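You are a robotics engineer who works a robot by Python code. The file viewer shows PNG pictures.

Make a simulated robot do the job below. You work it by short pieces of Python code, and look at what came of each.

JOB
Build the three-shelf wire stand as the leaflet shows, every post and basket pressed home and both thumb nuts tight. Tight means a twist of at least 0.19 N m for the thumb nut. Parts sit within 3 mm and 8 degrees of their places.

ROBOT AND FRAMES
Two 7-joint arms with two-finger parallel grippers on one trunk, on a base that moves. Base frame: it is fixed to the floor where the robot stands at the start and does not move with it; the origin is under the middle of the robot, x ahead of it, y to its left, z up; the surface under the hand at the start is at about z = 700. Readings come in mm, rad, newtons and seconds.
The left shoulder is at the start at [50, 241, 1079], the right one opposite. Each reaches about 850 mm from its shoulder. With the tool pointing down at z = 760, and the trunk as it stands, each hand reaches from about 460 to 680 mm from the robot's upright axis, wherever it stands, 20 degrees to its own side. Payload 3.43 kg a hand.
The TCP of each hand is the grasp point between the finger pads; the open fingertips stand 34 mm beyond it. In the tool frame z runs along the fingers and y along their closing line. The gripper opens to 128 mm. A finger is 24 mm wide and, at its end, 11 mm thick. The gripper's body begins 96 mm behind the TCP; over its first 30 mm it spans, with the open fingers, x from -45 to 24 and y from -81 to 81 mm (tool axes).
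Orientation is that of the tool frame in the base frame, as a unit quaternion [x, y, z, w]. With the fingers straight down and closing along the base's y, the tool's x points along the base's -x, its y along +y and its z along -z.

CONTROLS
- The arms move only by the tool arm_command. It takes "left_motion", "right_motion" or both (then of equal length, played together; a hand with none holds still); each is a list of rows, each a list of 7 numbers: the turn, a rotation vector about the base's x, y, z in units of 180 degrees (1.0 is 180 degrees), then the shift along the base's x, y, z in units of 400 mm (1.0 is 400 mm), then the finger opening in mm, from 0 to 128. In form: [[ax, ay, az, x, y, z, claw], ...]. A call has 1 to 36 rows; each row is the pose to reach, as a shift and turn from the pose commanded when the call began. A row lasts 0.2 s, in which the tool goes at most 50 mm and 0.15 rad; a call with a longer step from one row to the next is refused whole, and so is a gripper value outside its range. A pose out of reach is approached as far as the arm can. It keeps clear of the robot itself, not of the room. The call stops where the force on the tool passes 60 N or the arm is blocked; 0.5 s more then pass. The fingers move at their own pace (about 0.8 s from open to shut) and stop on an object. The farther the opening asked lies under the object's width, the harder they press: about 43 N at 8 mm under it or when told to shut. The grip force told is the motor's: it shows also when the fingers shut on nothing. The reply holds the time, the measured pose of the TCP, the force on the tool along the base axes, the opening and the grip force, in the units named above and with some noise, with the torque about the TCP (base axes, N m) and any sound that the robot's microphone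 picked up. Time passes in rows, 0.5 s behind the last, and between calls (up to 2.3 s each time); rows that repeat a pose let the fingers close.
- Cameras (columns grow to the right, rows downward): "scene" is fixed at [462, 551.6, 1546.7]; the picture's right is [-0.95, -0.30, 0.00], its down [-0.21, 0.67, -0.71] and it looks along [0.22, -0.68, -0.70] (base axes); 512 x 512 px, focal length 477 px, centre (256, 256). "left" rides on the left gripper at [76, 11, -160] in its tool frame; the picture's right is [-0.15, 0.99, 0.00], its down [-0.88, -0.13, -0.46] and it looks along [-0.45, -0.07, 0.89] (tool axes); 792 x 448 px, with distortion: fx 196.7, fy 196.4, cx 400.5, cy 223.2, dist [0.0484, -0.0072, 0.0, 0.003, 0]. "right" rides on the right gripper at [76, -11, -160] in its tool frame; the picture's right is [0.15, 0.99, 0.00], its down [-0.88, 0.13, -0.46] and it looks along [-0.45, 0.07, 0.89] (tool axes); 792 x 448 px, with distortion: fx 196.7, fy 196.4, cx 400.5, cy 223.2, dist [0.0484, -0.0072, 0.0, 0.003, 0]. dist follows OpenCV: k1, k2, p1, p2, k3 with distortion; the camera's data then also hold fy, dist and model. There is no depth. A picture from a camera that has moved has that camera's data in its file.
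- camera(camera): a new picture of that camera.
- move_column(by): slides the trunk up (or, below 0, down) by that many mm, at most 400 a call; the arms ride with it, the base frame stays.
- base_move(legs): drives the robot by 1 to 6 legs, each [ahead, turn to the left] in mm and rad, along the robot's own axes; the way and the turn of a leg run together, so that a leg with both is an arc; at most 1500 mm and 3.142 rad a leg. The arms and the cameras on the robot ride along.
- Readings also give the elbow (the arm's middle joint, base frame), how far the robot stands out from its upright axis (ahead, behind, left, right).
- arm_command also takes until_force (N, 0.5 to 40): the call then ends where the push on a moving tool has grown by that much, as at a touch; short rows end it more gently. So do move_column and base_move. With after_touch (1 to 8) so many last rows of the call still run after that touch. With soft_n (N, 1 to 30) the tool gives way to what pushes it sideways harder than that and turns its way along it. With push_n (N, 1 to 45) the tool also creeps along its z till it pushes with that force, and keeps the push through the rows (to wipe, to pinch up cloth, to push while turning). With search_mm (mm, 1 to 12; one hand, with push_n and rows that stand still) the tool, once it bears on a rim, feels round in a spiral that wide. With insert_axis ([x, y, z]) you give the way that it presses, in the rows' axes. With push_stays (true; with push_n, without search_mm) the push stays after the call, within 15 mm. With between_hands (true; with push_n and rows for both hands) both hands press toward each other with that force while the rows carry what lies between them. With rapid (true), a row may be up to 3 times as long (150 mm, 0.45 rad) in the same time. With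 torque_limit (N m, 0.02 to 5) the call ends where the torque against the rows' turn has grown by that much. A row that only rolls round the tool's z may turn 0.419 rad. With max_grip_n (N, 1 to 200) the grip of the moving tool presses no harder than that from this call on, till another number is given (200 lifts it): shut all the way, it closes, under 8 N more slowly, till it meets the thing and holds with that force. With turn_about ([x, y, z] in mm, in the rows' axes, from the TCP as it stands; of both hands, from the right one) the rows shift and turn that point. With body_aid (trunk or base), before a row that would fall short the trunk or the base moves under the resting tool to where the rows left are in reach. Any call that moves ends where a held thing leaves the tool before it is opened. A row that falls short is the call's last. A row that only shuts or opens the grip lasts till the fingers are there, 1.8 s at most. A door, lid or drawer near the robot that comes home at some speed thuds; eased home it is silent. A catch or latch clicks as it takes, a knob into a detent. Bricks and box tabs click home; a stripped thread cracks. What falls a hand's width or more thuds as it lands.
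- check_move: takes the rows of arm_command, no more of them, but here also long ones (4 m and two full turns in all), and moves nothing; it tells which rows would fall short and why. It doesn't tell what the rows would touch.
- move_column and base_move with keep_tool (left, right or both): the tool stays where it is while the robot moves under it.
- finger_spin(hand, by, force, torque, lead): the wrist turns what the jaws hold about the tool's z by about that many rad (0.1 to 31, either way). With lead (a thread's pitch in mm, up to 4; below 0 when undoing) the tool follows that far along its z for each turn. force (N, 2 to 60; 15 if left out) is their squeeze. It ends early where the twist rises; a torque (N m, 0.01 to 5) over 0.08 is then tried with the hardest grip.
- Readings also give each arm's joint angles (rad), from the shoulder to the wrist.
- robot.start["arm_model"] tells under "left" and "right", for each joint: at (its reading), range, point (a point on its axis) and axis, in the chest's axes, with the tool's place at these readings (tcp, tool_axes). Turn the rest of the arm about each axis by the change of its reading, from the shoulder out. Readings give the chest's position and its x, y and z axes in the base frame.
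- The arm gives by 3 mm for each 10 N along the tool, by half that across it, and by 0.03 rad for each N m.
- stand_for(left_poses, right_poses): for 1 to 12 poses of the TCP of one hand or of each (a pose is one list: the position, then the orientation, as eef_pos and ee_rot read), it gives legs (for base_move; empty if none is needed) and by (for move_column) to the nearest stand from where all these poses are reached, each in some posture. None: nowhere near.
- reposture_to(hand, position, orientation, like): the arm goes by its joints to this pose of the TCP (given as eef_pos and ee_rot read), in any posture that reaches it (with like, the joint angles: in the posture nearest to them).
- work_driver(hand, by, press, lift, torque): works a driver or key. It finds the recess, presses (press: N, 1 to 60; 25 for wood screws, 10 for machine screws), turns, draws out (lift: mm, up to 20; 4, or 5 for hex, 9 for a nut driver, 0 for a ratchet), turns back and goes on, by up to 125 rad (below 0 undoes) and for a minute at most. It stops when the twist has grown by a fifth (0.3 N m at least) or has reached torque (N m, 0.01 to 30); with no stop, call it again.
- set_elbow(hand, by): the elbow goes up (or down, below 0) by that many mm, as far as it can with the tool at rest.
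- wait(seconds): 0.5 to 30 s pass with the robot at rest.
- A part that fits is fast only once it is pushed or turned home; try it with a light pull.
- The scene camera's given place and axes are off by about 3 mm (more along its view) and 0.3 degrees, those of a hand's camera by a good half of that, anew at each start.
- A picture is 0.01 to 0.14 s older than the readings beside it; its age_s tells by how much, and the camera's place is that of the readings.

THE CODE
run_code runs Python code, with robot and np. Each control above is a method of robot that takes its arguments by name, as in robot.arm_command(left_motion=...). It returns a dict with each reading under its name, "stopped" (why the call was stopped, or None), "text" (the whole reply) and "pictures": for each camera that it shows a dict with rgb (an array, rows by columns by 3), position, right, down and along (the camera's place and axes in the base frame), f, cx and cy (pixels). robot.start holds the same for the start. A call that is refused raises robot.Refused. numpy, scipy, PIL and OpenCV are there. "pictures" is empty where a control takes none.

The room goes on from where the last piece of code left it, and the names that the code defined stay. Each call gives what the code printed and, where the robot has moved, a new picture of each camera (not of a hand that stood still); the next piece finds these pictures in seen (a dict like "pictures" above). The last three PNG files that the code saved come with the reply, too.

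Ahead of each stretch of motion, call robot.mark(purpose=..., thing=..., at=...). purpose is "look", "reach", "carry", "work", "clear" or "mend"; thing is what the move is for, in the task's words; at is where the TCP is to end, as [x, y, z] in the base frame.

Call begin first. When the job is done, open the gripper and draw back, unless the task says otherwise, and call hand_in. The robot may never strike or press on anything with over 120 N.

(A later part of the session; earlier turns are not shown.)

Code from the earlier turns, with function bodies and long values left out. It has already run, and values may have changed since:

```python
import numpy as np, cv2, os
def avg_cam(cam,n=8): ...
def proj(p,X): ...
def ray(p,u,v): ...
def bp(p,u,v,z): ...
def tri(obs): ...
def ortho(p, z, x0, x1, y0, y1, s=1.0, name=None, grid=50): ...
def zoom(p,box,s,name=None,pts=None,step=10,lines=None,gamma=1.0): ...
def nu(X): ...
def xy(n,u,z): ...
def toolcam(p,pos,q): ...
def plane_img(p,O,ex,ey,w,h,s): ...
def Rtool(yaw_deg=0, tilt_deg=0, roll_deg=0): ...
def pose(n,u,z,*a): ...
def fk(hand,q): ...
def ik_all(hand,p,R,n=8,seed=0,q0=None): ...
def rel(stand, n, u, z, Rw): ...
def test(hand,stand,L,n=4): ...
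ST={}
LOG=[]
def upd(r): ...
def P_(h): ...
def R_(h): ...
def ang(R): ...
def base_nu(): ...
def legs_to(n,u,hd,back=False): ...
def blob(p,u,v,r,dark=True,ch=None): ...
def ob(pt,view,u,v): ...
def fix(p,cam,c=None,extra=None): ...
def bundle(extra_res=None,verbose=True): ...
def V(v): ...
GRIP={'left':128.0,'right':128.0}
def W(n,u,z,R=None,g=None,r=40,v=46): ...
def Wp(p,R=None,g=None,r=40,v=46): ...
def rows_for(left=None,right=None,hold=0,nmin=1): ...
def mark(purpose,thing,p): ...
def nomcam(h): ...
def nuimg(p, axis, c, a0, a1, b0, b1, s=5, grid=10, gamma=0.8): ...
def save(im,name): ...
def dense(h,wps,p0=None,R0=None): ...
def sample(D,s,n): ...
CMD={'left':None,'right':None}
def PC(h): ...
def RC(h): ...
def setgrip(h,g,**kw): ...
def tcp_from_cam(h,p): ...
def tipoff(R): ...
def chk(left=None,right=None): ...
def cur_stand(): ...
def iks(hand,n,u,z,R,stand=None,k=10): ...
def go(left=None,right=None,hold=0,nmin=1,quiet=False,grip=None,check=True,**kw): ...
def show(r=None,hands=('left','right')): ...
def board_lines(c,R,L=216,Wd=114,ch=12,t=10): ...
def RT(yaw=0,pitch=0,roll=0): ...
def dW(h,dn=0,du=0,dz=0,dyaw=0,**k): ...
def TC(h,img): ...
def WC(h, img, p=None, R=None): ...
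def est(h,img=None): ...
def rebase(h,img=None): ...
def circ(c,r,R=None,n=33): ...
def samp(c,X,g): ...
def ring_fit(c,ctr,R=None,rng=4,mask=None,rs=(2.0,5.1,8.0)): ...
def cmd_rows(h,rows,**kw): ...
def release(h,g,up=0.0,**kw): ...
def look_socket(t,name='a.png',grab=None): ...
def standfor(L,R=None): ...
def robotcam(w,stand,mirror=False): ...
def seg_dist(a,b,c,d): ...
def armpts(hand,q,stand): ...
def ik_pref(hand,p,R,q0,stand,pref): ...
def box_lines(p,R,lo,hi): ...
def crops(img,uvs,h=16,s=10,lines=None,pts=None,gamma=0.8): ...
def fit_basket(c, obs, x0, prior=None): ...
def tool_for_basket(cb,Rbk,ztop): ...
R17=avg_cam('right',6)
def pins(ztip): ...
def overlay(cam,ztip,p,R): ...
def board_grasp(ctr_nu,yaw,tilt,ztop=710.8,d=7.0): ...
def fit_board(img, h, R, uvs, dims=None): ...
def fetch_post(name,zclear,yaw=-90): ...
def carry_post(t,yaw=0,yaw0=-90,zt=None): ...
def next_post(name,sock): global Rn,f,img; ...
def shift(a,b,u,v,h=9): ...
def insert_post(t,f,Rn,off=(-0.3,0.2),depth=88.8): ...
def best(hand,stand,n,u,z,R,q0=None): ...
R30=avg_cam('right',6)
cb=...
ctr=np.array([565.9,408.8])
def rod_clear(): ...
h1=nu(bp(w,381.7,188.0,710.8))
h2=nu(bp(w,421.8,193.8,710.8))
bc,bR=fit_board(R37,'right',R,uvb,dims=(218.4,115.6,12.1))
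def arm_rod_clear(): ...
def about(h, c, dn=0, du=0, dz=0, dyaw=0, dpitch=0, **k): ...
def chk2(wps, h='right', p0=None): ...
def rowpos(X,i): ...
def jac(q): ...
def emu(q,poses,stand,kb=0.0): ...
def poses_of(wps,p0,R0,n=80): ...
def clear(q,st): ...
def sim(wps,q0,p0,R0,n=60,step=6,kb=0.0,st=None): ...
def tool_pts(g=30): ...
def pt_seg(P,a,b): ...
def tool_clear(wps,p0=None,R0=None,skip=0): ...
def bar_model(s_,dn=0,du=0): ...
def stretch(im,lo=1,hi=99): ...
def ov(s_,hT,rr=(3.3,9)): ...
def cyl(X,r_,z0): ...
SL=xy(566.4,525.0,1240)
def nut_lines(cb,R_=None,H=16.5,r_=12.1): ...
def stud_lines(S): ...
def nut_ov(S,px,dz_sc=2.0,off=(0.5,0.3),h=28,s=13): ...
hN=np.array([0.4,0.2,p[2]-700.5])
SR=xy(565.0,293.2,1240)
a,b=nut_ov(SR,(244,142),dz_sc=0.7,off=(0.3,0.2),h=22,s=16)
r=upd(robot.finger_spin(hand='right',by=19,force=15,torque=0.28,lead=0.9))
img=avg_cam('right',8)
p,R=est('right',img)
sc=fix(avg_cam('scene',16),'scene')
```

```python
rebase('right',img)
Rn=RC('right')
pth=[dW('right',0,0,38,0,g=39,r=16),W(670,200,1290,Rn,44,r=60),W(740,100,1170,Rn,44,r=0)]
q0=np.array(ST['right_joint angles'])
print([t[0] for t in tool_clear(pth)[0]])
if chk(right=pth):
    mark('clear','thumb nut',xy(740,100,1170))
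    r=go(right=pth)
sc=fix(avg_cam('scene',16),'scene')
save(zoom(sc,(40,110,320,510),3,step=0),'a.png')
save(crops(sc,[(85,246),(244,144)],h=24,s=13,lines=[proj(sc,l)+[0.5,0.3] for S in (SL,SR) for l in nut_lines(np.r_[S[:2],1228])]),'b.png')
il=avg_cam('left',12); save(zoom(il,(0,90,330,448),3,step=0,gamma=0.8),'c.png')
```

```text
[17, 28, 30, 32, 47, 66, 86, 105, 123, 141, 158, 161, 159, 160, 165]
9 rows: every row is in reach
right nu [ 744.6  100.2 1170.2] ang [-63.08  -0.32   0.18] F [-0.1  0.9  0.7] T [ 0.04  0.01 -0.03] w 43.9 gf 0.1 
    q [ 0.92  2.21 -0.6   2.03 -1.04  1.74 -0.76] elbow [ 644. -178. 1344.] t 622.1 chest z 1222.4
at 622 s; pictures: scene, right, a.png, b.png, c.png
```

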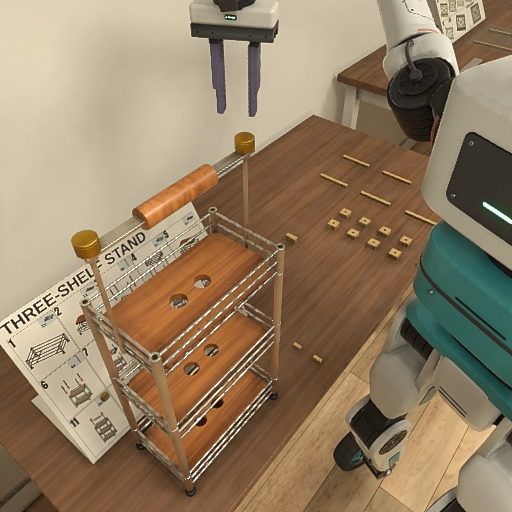

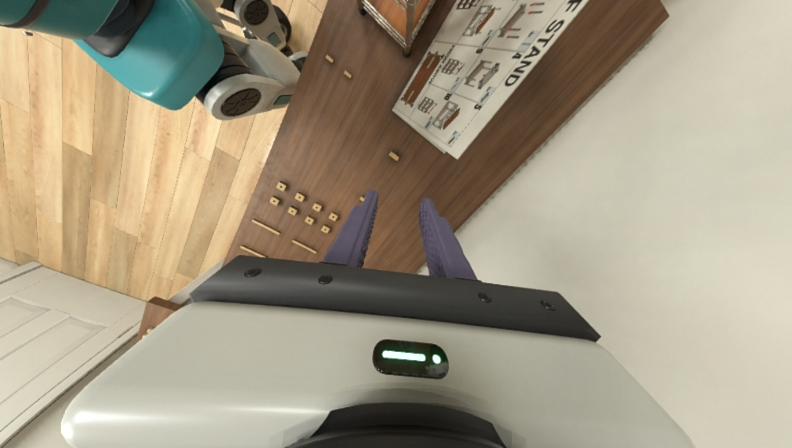

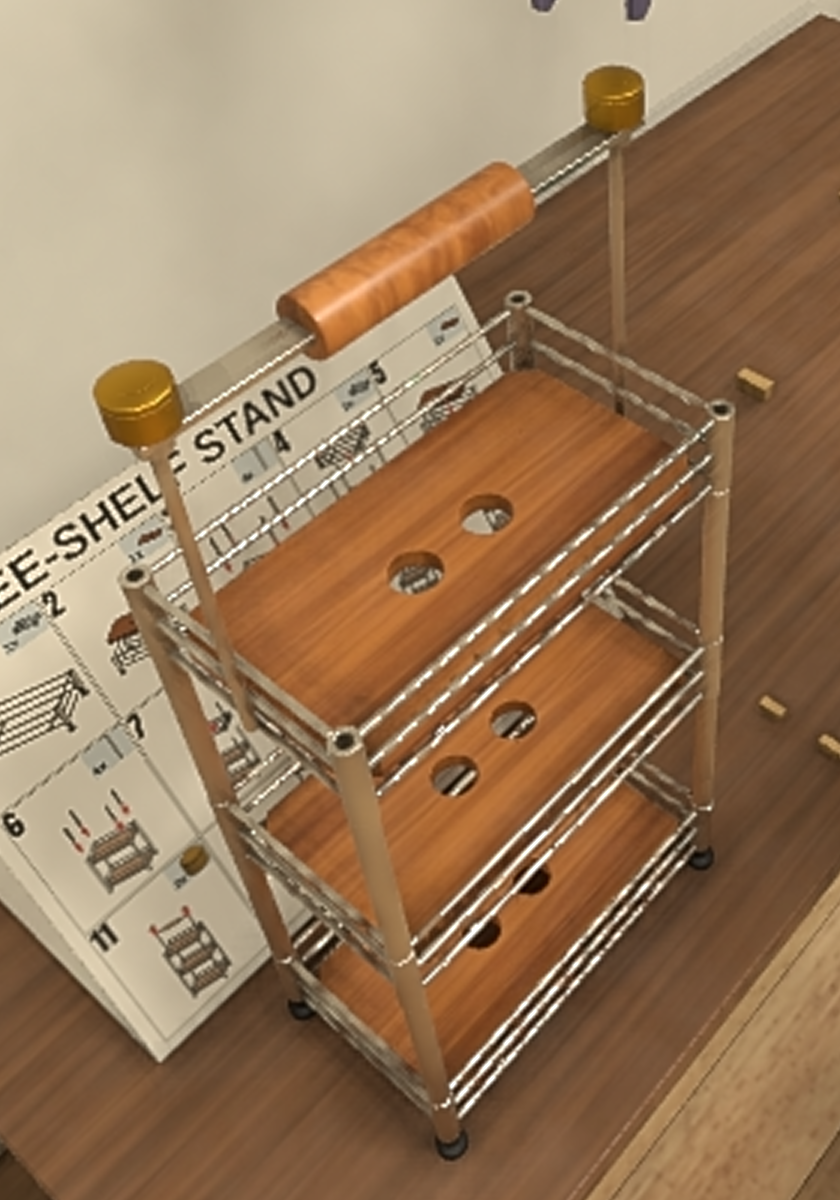

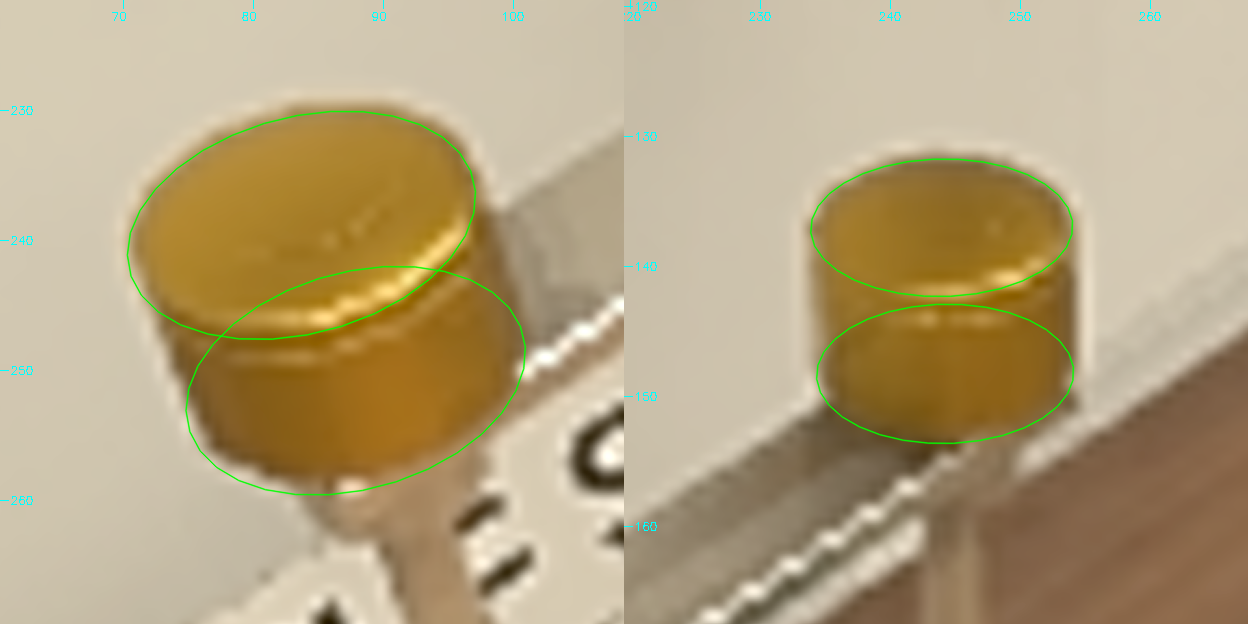

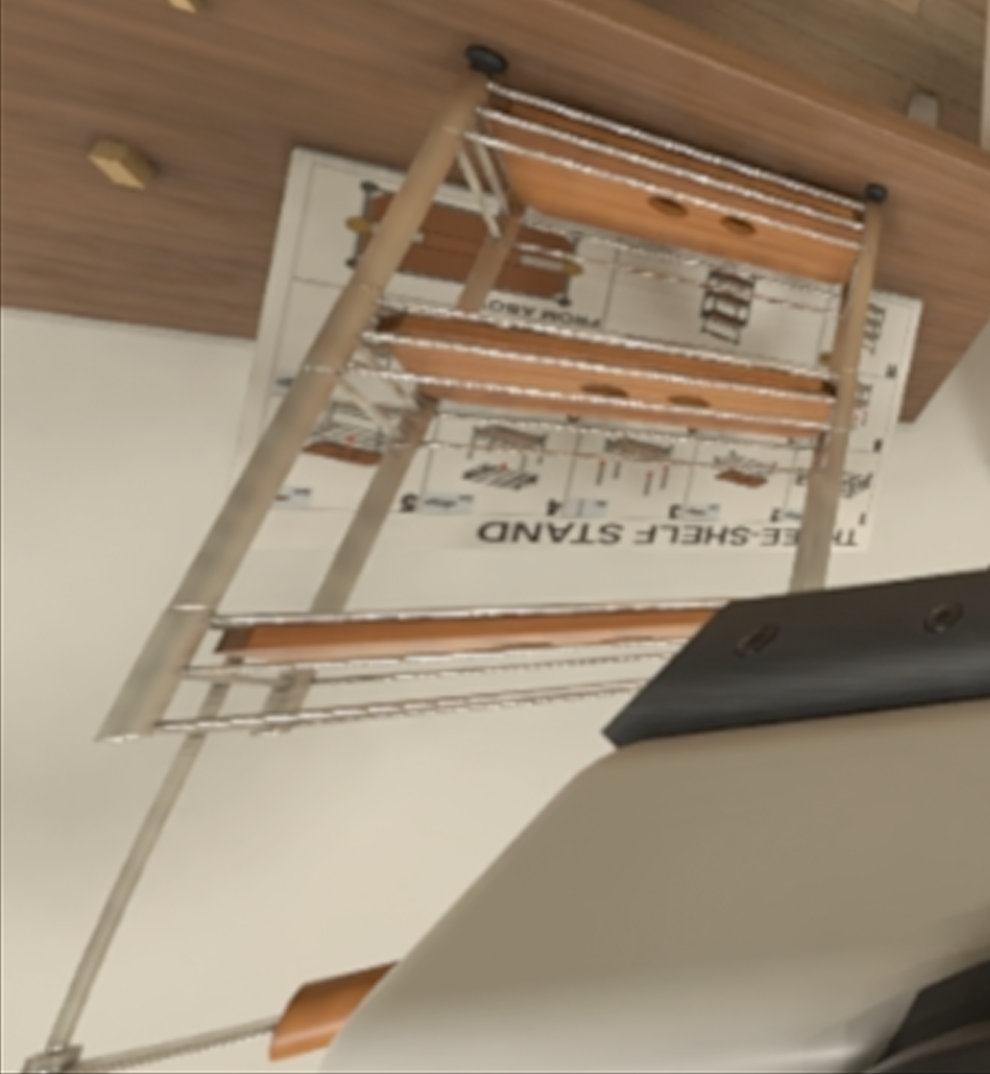

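```python
wl=WC('left',il)
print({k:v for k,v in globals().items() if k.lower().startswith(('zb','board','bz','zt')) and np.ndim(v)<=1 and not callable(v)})
for nm,(s_,l_) in dict(bR=((217.3,402.7),(222.5,158.5)),bL=((200.7,420.3),(245.5,165)),mR=((211.3,350),(201,221)),mL=((191.5,368.5),(230,224))).items():
    X,res=tri([(sc,*s_),(wl,*l_)]); print(nm,nu(X),res)
tops={k:nu(bp(sc,*blob(sc,*v,3.5)[0],1100.8)) for k,v in dict(nearL=(154.5,357),nearR=(280.3,246),farL=(84.5,302),farR=(212.5,209.5)).items()}
print(tops, np.mean(list(tops.values()),0))
save(np.hstack([zoom(sc,(160,262,220,322),7,gamma=0.8),zoom(sc,(172,330,232,390),7,gamma=0.8),zoom(sc,(180,382,240,442),7,gamma=0.7)]),'a.png')
```

```text
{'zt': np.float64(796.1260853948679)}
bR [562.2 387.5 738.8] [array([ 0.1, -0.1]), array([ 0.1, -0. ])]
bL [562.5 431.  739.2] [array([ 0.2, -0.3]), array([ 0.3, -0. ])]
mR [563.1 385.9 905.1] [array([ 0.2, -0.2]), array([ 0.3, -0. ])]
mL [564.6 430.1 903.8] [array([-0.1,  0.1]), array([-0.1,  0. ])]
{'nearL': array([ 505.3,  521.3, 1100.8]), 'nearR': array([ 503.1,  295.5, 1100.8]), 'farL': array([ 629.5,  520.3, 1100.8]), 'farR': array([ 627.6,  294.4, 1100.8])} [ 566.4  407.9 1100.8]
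at 622 s; pictures: a.png
```

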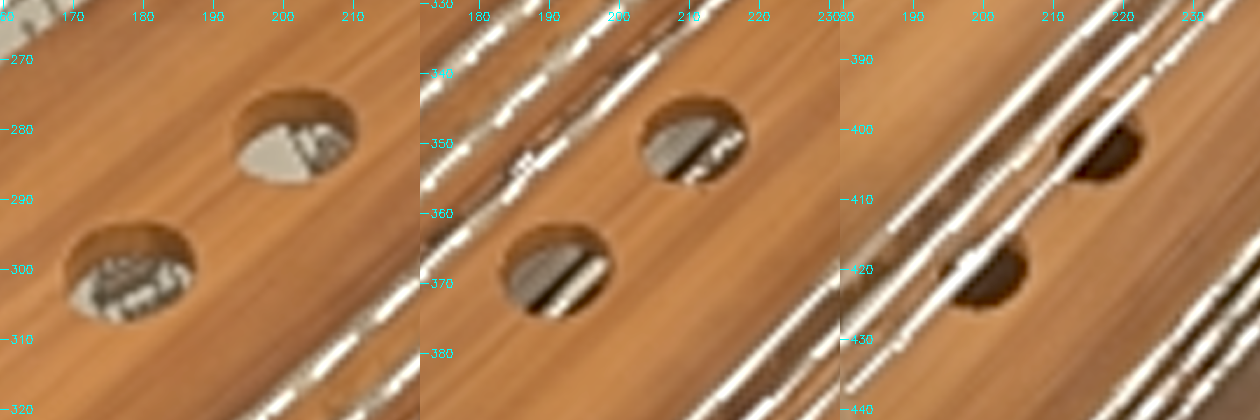

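```python
sc=fix(avg_cam('scene',24),'scene'); il=avg_cam('left',24); wl=WC('left',il); wr=WC('right',img,p,R)
C0=np.array([566.2,408.3]); yS=np.radians(-0.45)
def S_(a,b,z): return xy(C0[0]+a*np.cos(yS)-b*np.sin(yS),C0[1]+a*np.sin(yS)+b*np.cos(yS),z)
for nm,(s_,l_) in dict(tR=((201.7,281.0),(433.2,120.5)),tL=((178.3,300.5),(451,94))).items():
    X,res=tri([(sc,*s_),(wr,*l_)]); print(nm,nu(X),res)
def holes(z,r_=10): return [circ(S_(0,b,z),r_) for b in (-22,22)]
rows=[]
for z,cpx in ((1069,(190,291)),(903,(201,359)),(737,(209,411))):
    rows.append(zoom(sc,(cpx[0]-24,cpx[1]-22,cpx[0]+24,cpx[1]+22),9,gamma=0.8,lines=[proj(sc,l) for l in holes(z)]))
save(np.hstack(rows),'a.png')
L=[]
for a in (-62,62):
    for b in (-113,113): L+= [np.array([S_(a,b,z) for z in np.linspace(700.5,1100.8,20)])]+[circ(S_(a,b,z),6) for z in (770,935,1100.8)]
for z in (1069,903,737): L+=holes(z)
save(zoom(wl,(20,95,310,350),4,gamma=0.8,lines=[proj(wl,l) for l in L]),'b.png')
save(zoom(sc,(70,195,300,505),4,gamma=0.8,lines=[proj(sc,l) for l in L]),'c.png')
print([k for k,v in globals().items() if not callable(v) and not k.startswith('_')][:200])
```

```text
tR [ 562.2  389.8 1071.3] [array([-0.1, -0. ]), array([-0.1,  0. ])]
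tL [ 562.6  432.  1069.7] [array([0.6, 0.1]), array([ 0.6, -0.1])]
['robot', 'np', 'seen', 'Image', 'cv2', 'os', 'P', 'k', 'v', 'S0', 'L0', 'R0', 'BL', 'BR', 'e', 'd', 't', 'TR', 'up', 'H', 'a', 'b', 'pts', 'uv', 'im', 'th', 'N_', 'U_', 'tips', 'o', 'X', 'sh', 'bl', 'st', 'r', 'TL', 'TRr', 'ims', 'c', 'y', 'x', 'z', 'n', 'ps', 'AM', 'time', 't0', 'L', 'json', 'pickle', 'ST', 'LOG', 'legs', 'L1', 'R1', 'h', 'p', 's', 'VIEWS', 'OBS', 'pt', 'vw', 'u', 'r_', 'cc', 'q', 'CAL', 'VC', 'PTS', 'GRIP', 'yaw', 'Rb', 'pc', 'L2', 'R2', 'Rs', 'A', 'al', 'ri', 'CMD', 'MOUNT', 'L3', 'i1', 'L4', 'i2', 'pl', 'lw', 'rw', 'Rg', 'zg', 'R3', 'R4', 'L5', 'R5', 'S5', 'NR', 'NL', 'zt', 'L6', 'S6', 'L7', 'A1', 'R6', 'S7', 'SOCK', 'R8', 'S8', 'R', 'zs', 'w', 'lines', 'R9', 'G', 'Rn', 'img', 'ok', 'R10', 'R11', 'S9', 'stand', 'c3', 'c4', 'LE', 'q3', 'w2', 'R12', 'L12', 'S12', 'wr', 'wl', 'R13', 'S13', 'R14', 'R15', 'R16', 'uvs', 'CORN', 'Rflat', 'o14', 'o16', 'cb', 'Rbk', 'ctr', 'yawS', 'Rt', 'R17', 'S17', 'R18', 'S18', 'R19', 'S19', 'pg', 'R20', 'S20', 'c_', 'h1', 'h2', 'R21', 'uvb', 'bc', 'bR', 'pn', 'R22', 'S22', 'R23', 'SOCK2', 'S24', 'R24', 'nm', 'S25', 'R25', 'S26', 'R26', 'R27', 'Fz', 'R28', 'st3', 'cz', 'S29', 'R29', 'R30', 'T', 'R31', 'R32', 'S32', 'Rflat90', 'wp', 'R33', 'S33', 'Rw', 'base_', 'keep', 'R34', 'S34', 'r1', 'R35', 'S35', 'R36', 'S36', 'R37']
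at 622 s; pictures: a.png, b.png, c.png
```

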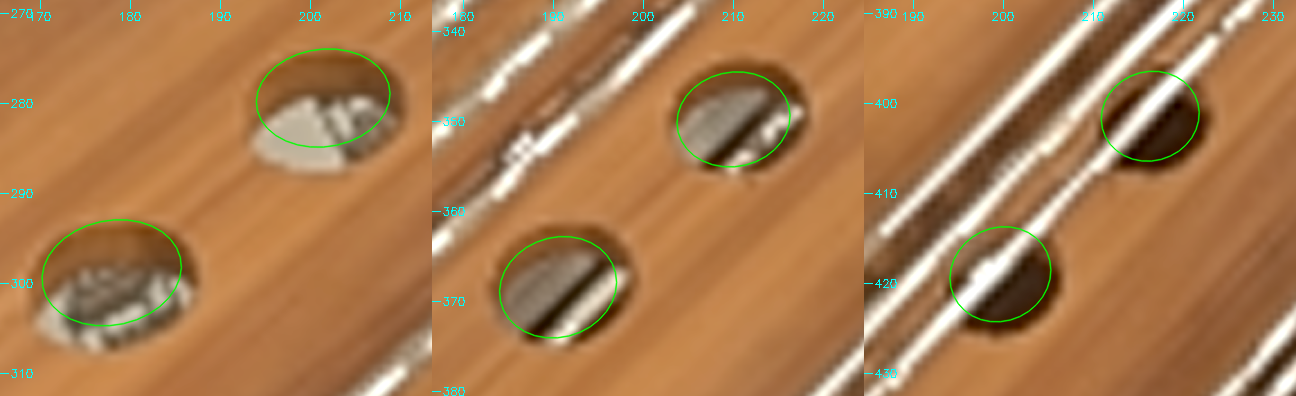

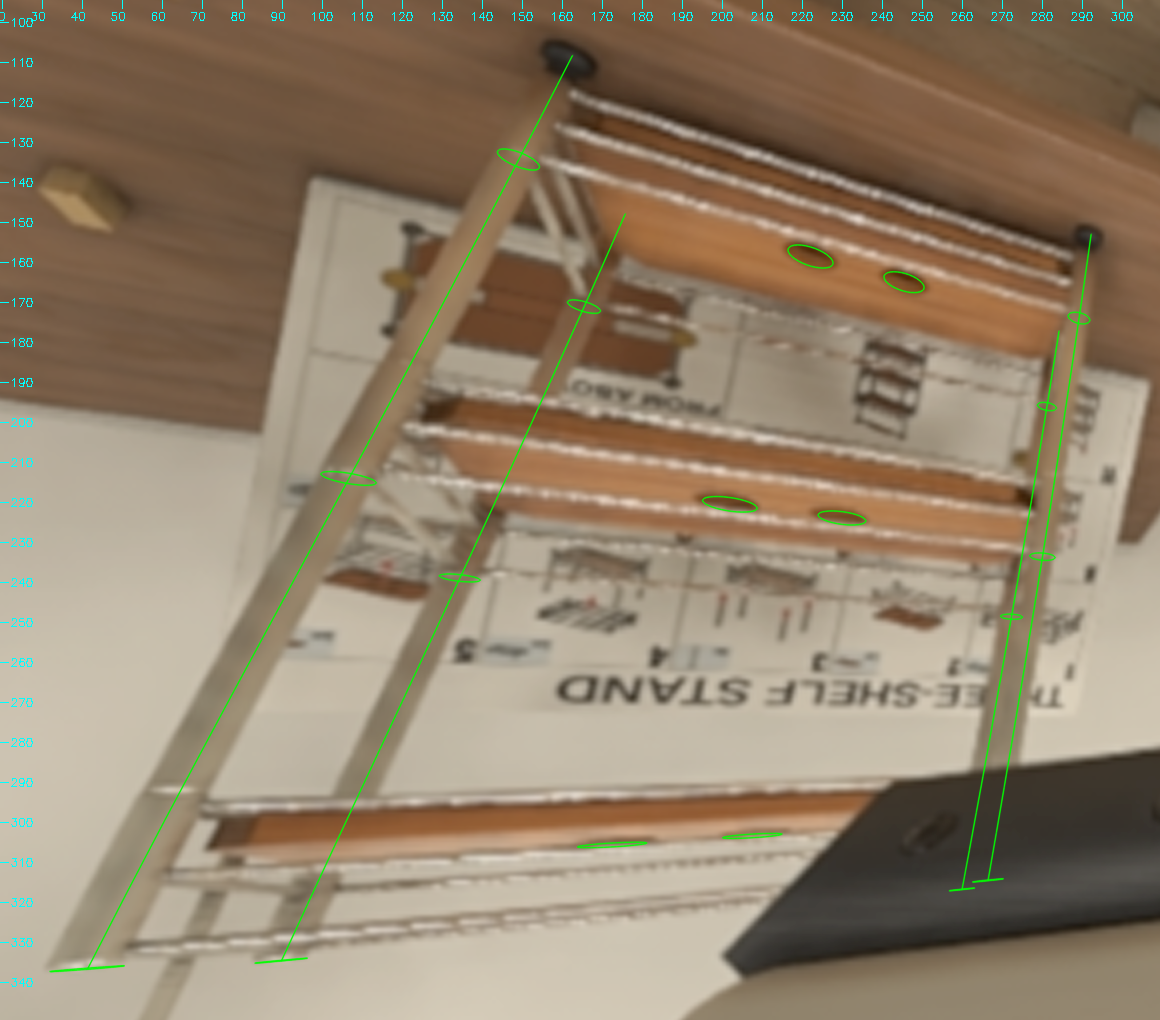

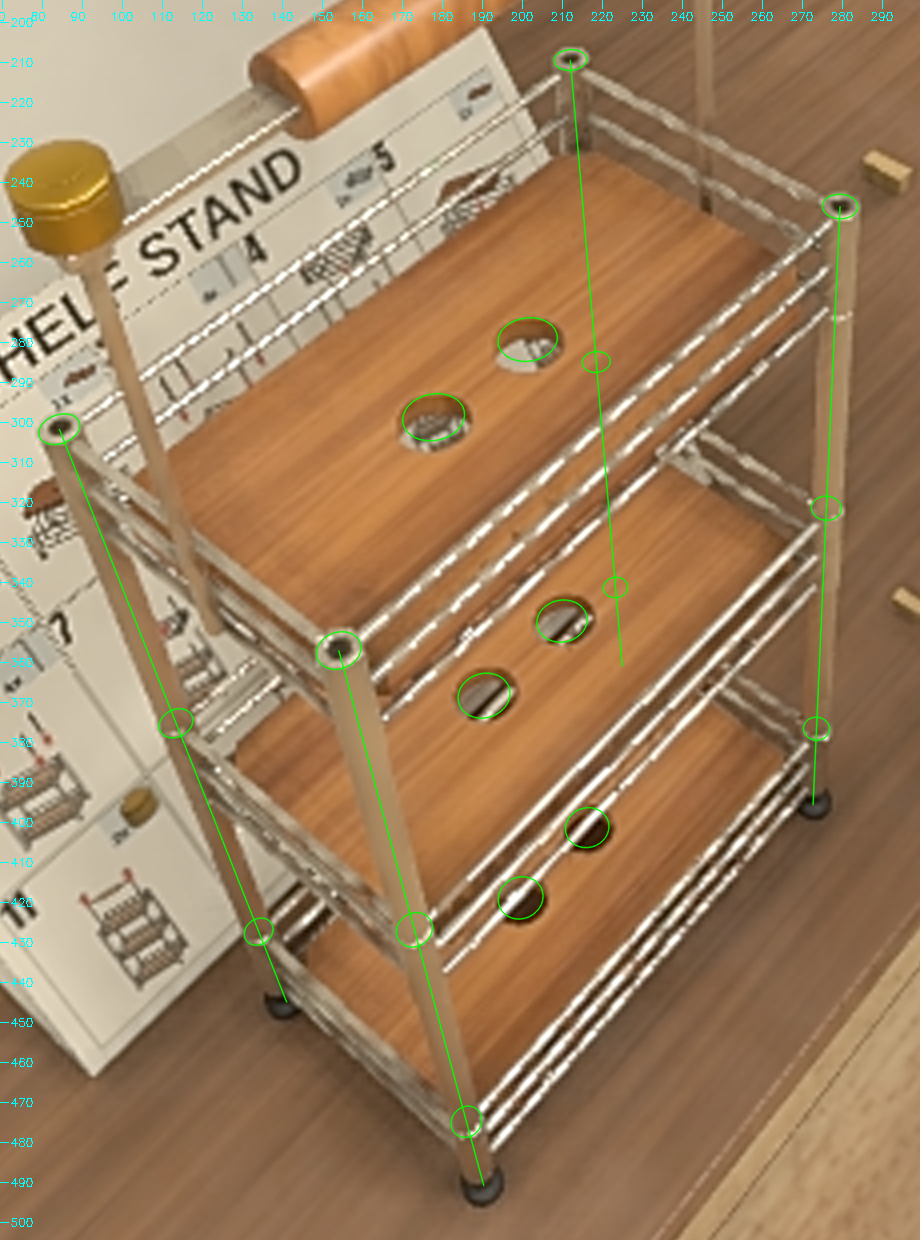

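```python
VW=[]
for i,r_ in enumerate(LOG):
    pc_=r_.get('pictures') or {}
    if 'right' in pc_ and r_.get('time',0)>240:
        a_,b_=tcp_from_cam('right',pc_['right']); print(i,r_['time'],nu(a_).round(),ang(b_).round())
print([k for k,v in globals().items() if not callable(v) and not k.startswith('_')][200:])
```

```text
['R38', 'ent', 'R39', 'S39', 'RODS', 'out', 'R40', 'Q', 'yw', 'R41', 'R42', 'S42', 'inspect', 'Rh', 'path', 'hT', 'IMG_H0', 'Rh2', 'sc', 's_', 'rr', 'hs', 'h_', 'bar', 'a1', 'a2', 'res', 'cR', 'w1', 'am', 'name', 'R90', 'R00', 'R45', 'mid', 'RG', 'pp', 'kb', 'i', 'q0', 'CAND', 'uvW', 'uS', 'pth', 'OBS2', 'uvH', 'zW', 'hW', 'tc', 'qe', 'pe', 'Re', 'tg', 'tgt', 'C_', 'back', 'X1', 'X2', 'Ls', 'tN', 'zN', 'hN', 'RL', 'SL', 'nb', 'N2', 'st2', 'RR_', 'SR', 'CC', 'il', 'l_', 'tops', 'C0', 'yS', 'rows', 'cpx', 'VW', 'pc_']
at 622 s; pictures: none, as the robot has not moved
```

```python
names=[k for k in ['R16','R17','R18','R19','R20','R21','R22','R23','R28','R29','R30','R31','R32','R33','R34','R35','R36','R37','R38','R39','R40','R41'] if isinstance(globals().get(k),dict)]
th_=[]
for k in names:
    v=globals()[k]; im=cv2.resize(v['rgb'],(330,187),interpolation=cv2.INTER_AREA).copy(); cv2.putText(im,k+' '+str(nu(v['position']).round().astype(int)),(3,14),0,0.42,(255,255,0),1); th_.append(im)
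while len(th_)%4: th_.append(th_[0]*0)
save(np.vstack([np.hstack(th_[i:i+4]) for i in range(0,len(th_),4)]),'a.png')
save(zoom(img,(350,10,570,220),5,gamma=0.8,lines=[proj(wr,l) for l in [circ(S_(a,b,1100.8),5) for a in (-62,62) for b in (-113,113)]+holes(1069,11)]),'b.png')
```

```text
at 622 s; pictures: a.png, b.png
```

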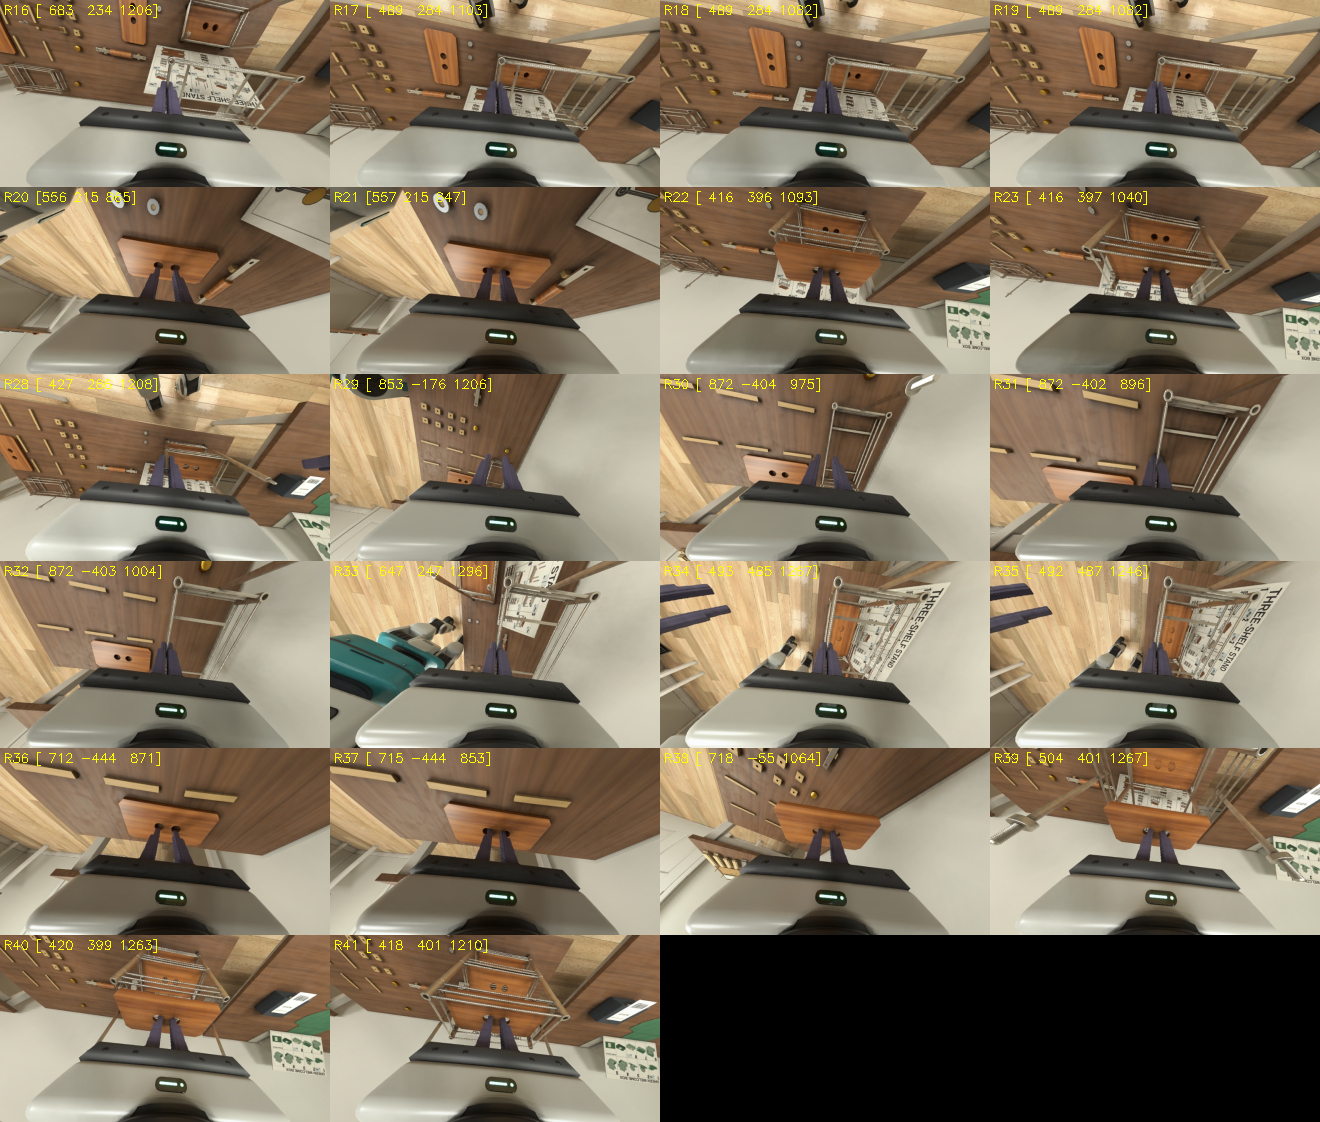

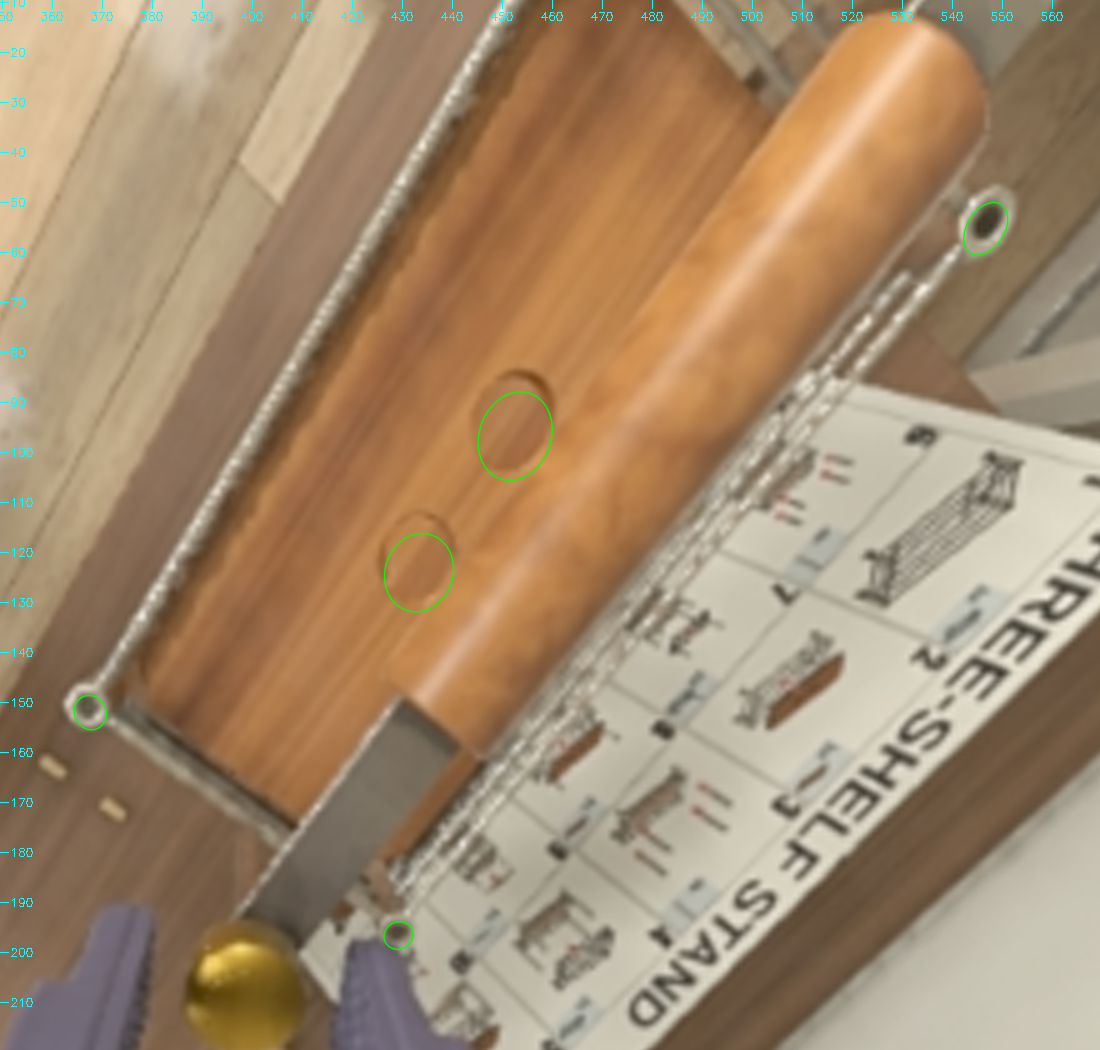

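```python
for k in ('R17','R32','R36','R30','R31','R16','R14','R15','R13','R9','R10','R11','R12','R8'):
    v=globals()[k]; print(k,nu(v['position']).round(),nu(v['along']).round(2), 'age_s' in v)
print(bc,cb,ctr,h1,h2)
w17=WC('right',R17,*tcp_from_cam('right',R17)); 
save(nuimg(w17,'z',720,-10,160,430,690,s=4),'a.png')
w31=WC('right',R30,*tcp_from_cam('right',R30)); 
save(zoom(R30,(380,40,600,280),4,gamma=0.8),'b.png')
```

```text
R17 [ 489.  284. 1103.] [ 0.5  0.1 -0.9] True
R32 [ 872. -403. 1004.] [ 0.1 -0.5 -0.9] True
R36 [ 712. -444.  871.] [ 0.  -0.8 -0.6] True
R30 [ 872. -404.  975.] [ 0.1 -0.5 -0.9] True
R31 [ 872. -402.  896.] [ 0.1 -0.5 -0.9] True
R16 [ 683.  234. 1206.] [ 0.5  0.1 -0.9] True
R14 [875. 229. 896.] [ 0.5  0.1 -0.9] True
R15 [ 683.  231. 1207.] [ 0.5  0.1 -0.9] True
R13 [872. 227. 994.] [ 0.5  0.1 -0.9] True
R9 [ 553.  509. 1019.] [ 0.5  0.1 -0.9] True
R10 [ 551.  283. 1044.] [ 0.5  0.1 -0.9] True
R11 [ 426.  283. 1045.] [ 0.5  0.1 -0.9] True
R12 [ 662.  202. 1263.] [ 0.5  0.1 -0.9] True
R8 [ 552.  511. 1045.] [ 0.5  0.1 -0.9] True
[ 3.   0.4 30.7] [ -0.4  62.4 -14.2] [565.9 408.8] [ 698.5 -589.8  710.8] [ 742.8 -591.3  710.8]
at 622 s; pictures: a.png, b.png
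```

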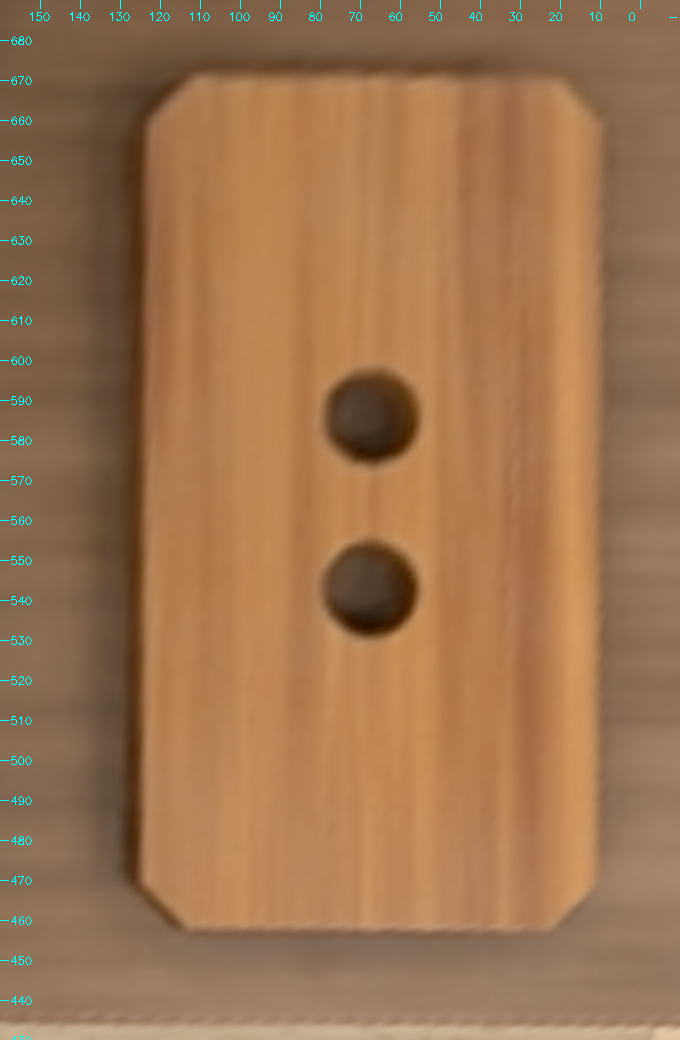

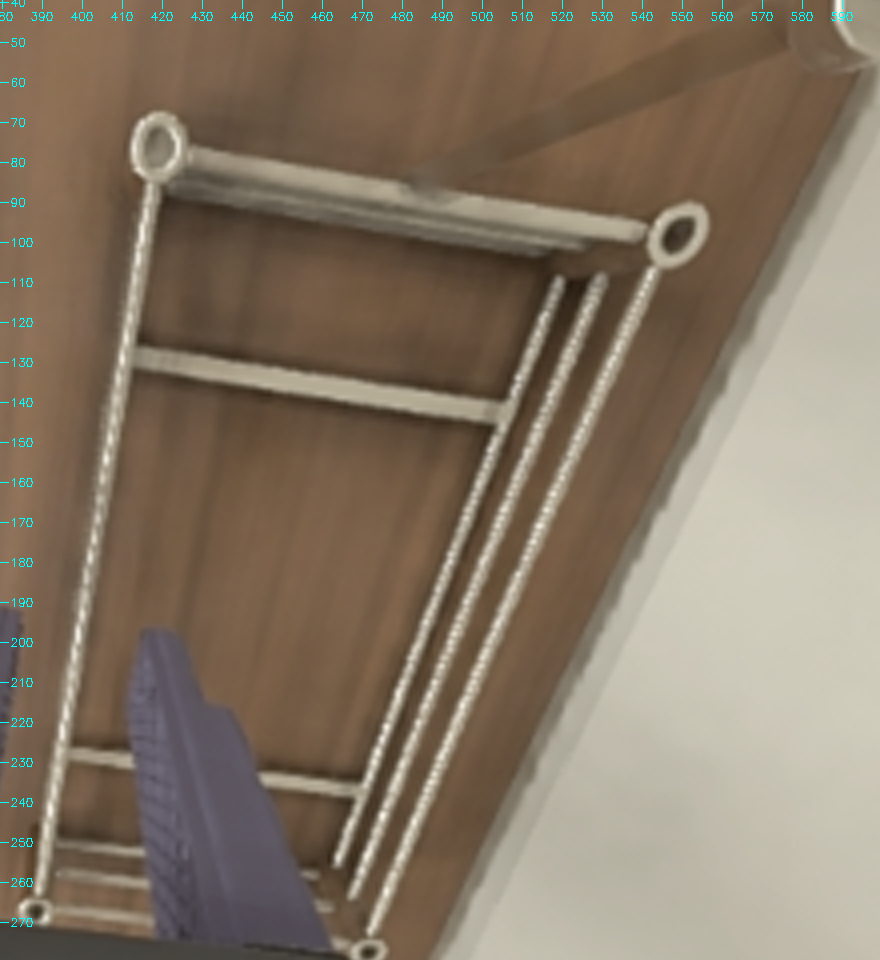

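```python
from scipy.ndimage import map_coordinates
from scipy.optimize import least_squares
def edge_score(cam,c_,r_,G,dr=0.8):
    a=np.linspace(0,2*np.pi,73)[:-1]; E=np.c_[np.cos(a),np.sin(a),0*a]
    def sm(rr):
        uv=proj(cam,c_+rr*E); return np.stack([map_coordinates(G[...,k],[uv[:,1],uv[:,0]],order=1) for k in range(3)],1)
    d=np.linalg.norm(sm(r_+dr)-sm(r_-dr),axis=1); return np.mean(np.sqrt(np.minimum(d,40)))
def fit_circ(cam,c0,r_,rng=5,dr=0.8):
    G=cv2.GaussianBlur(cam['rgb'].astype(np.float32),(0,0),0.5); best_=None
    for step,rg in ((0.5,rng),(0.1,0.5)):
        cc_=np.array(c0) if best_ is None else best_[1]
        for dx in np.arange(-rg,rg+1e-6,step):
            for dy in np.arange(-rg,rg+1e-6,step):
                X=cc_+[dx,dy,0]; s=edge_score(cam,X,r_,G,dr)
                if best_ is None or s>best_[0]: best_=(s,X)
    return best_[1]
def loc(X): 
    d=nu(X)[:2]-C0; return np.array([d[0]*np.cos(yS)+d[1]*np.sin(yS),-d[0]*np.sin(yS)+d[1]*np.cos(yS)])
ims_=[]
for nm,cam in (('scene',sc),('right',wr)):
    so=[]
    for a in (-62,62):
        for b in (-113,113):
            X0=S_(a,b,1100.8); uv=proj(cam,X0)[0]
            if not(5<uv[1]<440 and uv[0]<780): continue
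            X=ring_fit(cam,X0); so.append(loc(X)-[a,b])
    print(nm,'sockets',np.round(so,1).tolist(),'mean',np.mean(so,0).round(2))
    for z in ((1069,904,739) if nm=='scene' else (1069,)):
        hs_=[fit_circ(cam,S_(0,b,z),12.0) for b in (-22.1,22.1)]
        print('  holes',z,[ (loc(X)-[0,b]).round(1).tolist() for X,b in zip(hs_,(-22.1,22.1))])
        uv=proj(cam,(hs_[0]+hs_[1])/2)[0]; ims_.append(zoom(cam,(int(uv[0])-26,int(uv[1])-26,int(uv[0])+26,int(uv[1])+26),7,gamma=0.8,lines=[proj(cam,circ(X,12)) for X in hs_],step=0))
save(np.hstack(ims_),'a.png')
```

```text
scene sockets [[-0.0, -0.2], [-0.0, -0.8], [0.7, -1.0], [0.9, -1.0]] mean [ 0.4 -0.8]
  holes 1069 [[-1.9, 1.8], [-1.6, 1.9]]
  holes 904 [[-1.2, -0.7], [-0.4, -0.5]]
  holes 739 [[-2.4, 0.1], [-2.4, 1.0]]
right sockets [[-2.2, 1.0], [-1.3, 1.6], [-1.5, 0.8]] mean [-1.7  1.1]
  holes 1069 [[-3.9, 3.6], [-3.5, 2.4]]
at 622 s; pictures: a.png
```

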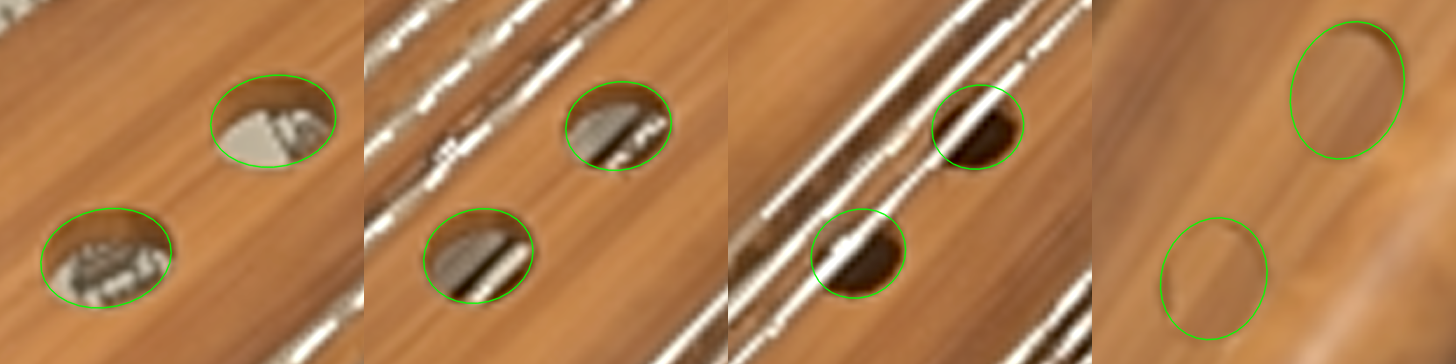

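```python
out_=[]
for k in ('R8','R9','R10','R11'):
    v=globals()[k]; wv=WC('right',v,*tcp_from_cam('right',v))
    im=nuimg(wv,'z',738.5,280,540,490,640,s=2.6); cv2.putText(im,k,(40,40),0,0.6,(255,255,0),1); out_.append(im)
save(np.vstack([np.hstack(out_[:2]),np.hstack(out_[2:])]),'a.png')
out_=[]
for k in ('S7','S8','S9','S12','S13','S17','S22','S24','S29','S35','S39','S42'):
    v=globals()[k]; im=zoom(v,(130,350,290,505),2,step=0,gamma=0.8); cv2.putText(im,k,(4,20),0,0.6,(255,255,0),1); out_.append(im)
save(np.vstack([np.hstack(out_[i:i+4]) for i in range(0,12,4)]),'b.png')
```

```text
at 622 s; pictures: a.png, b.png
```

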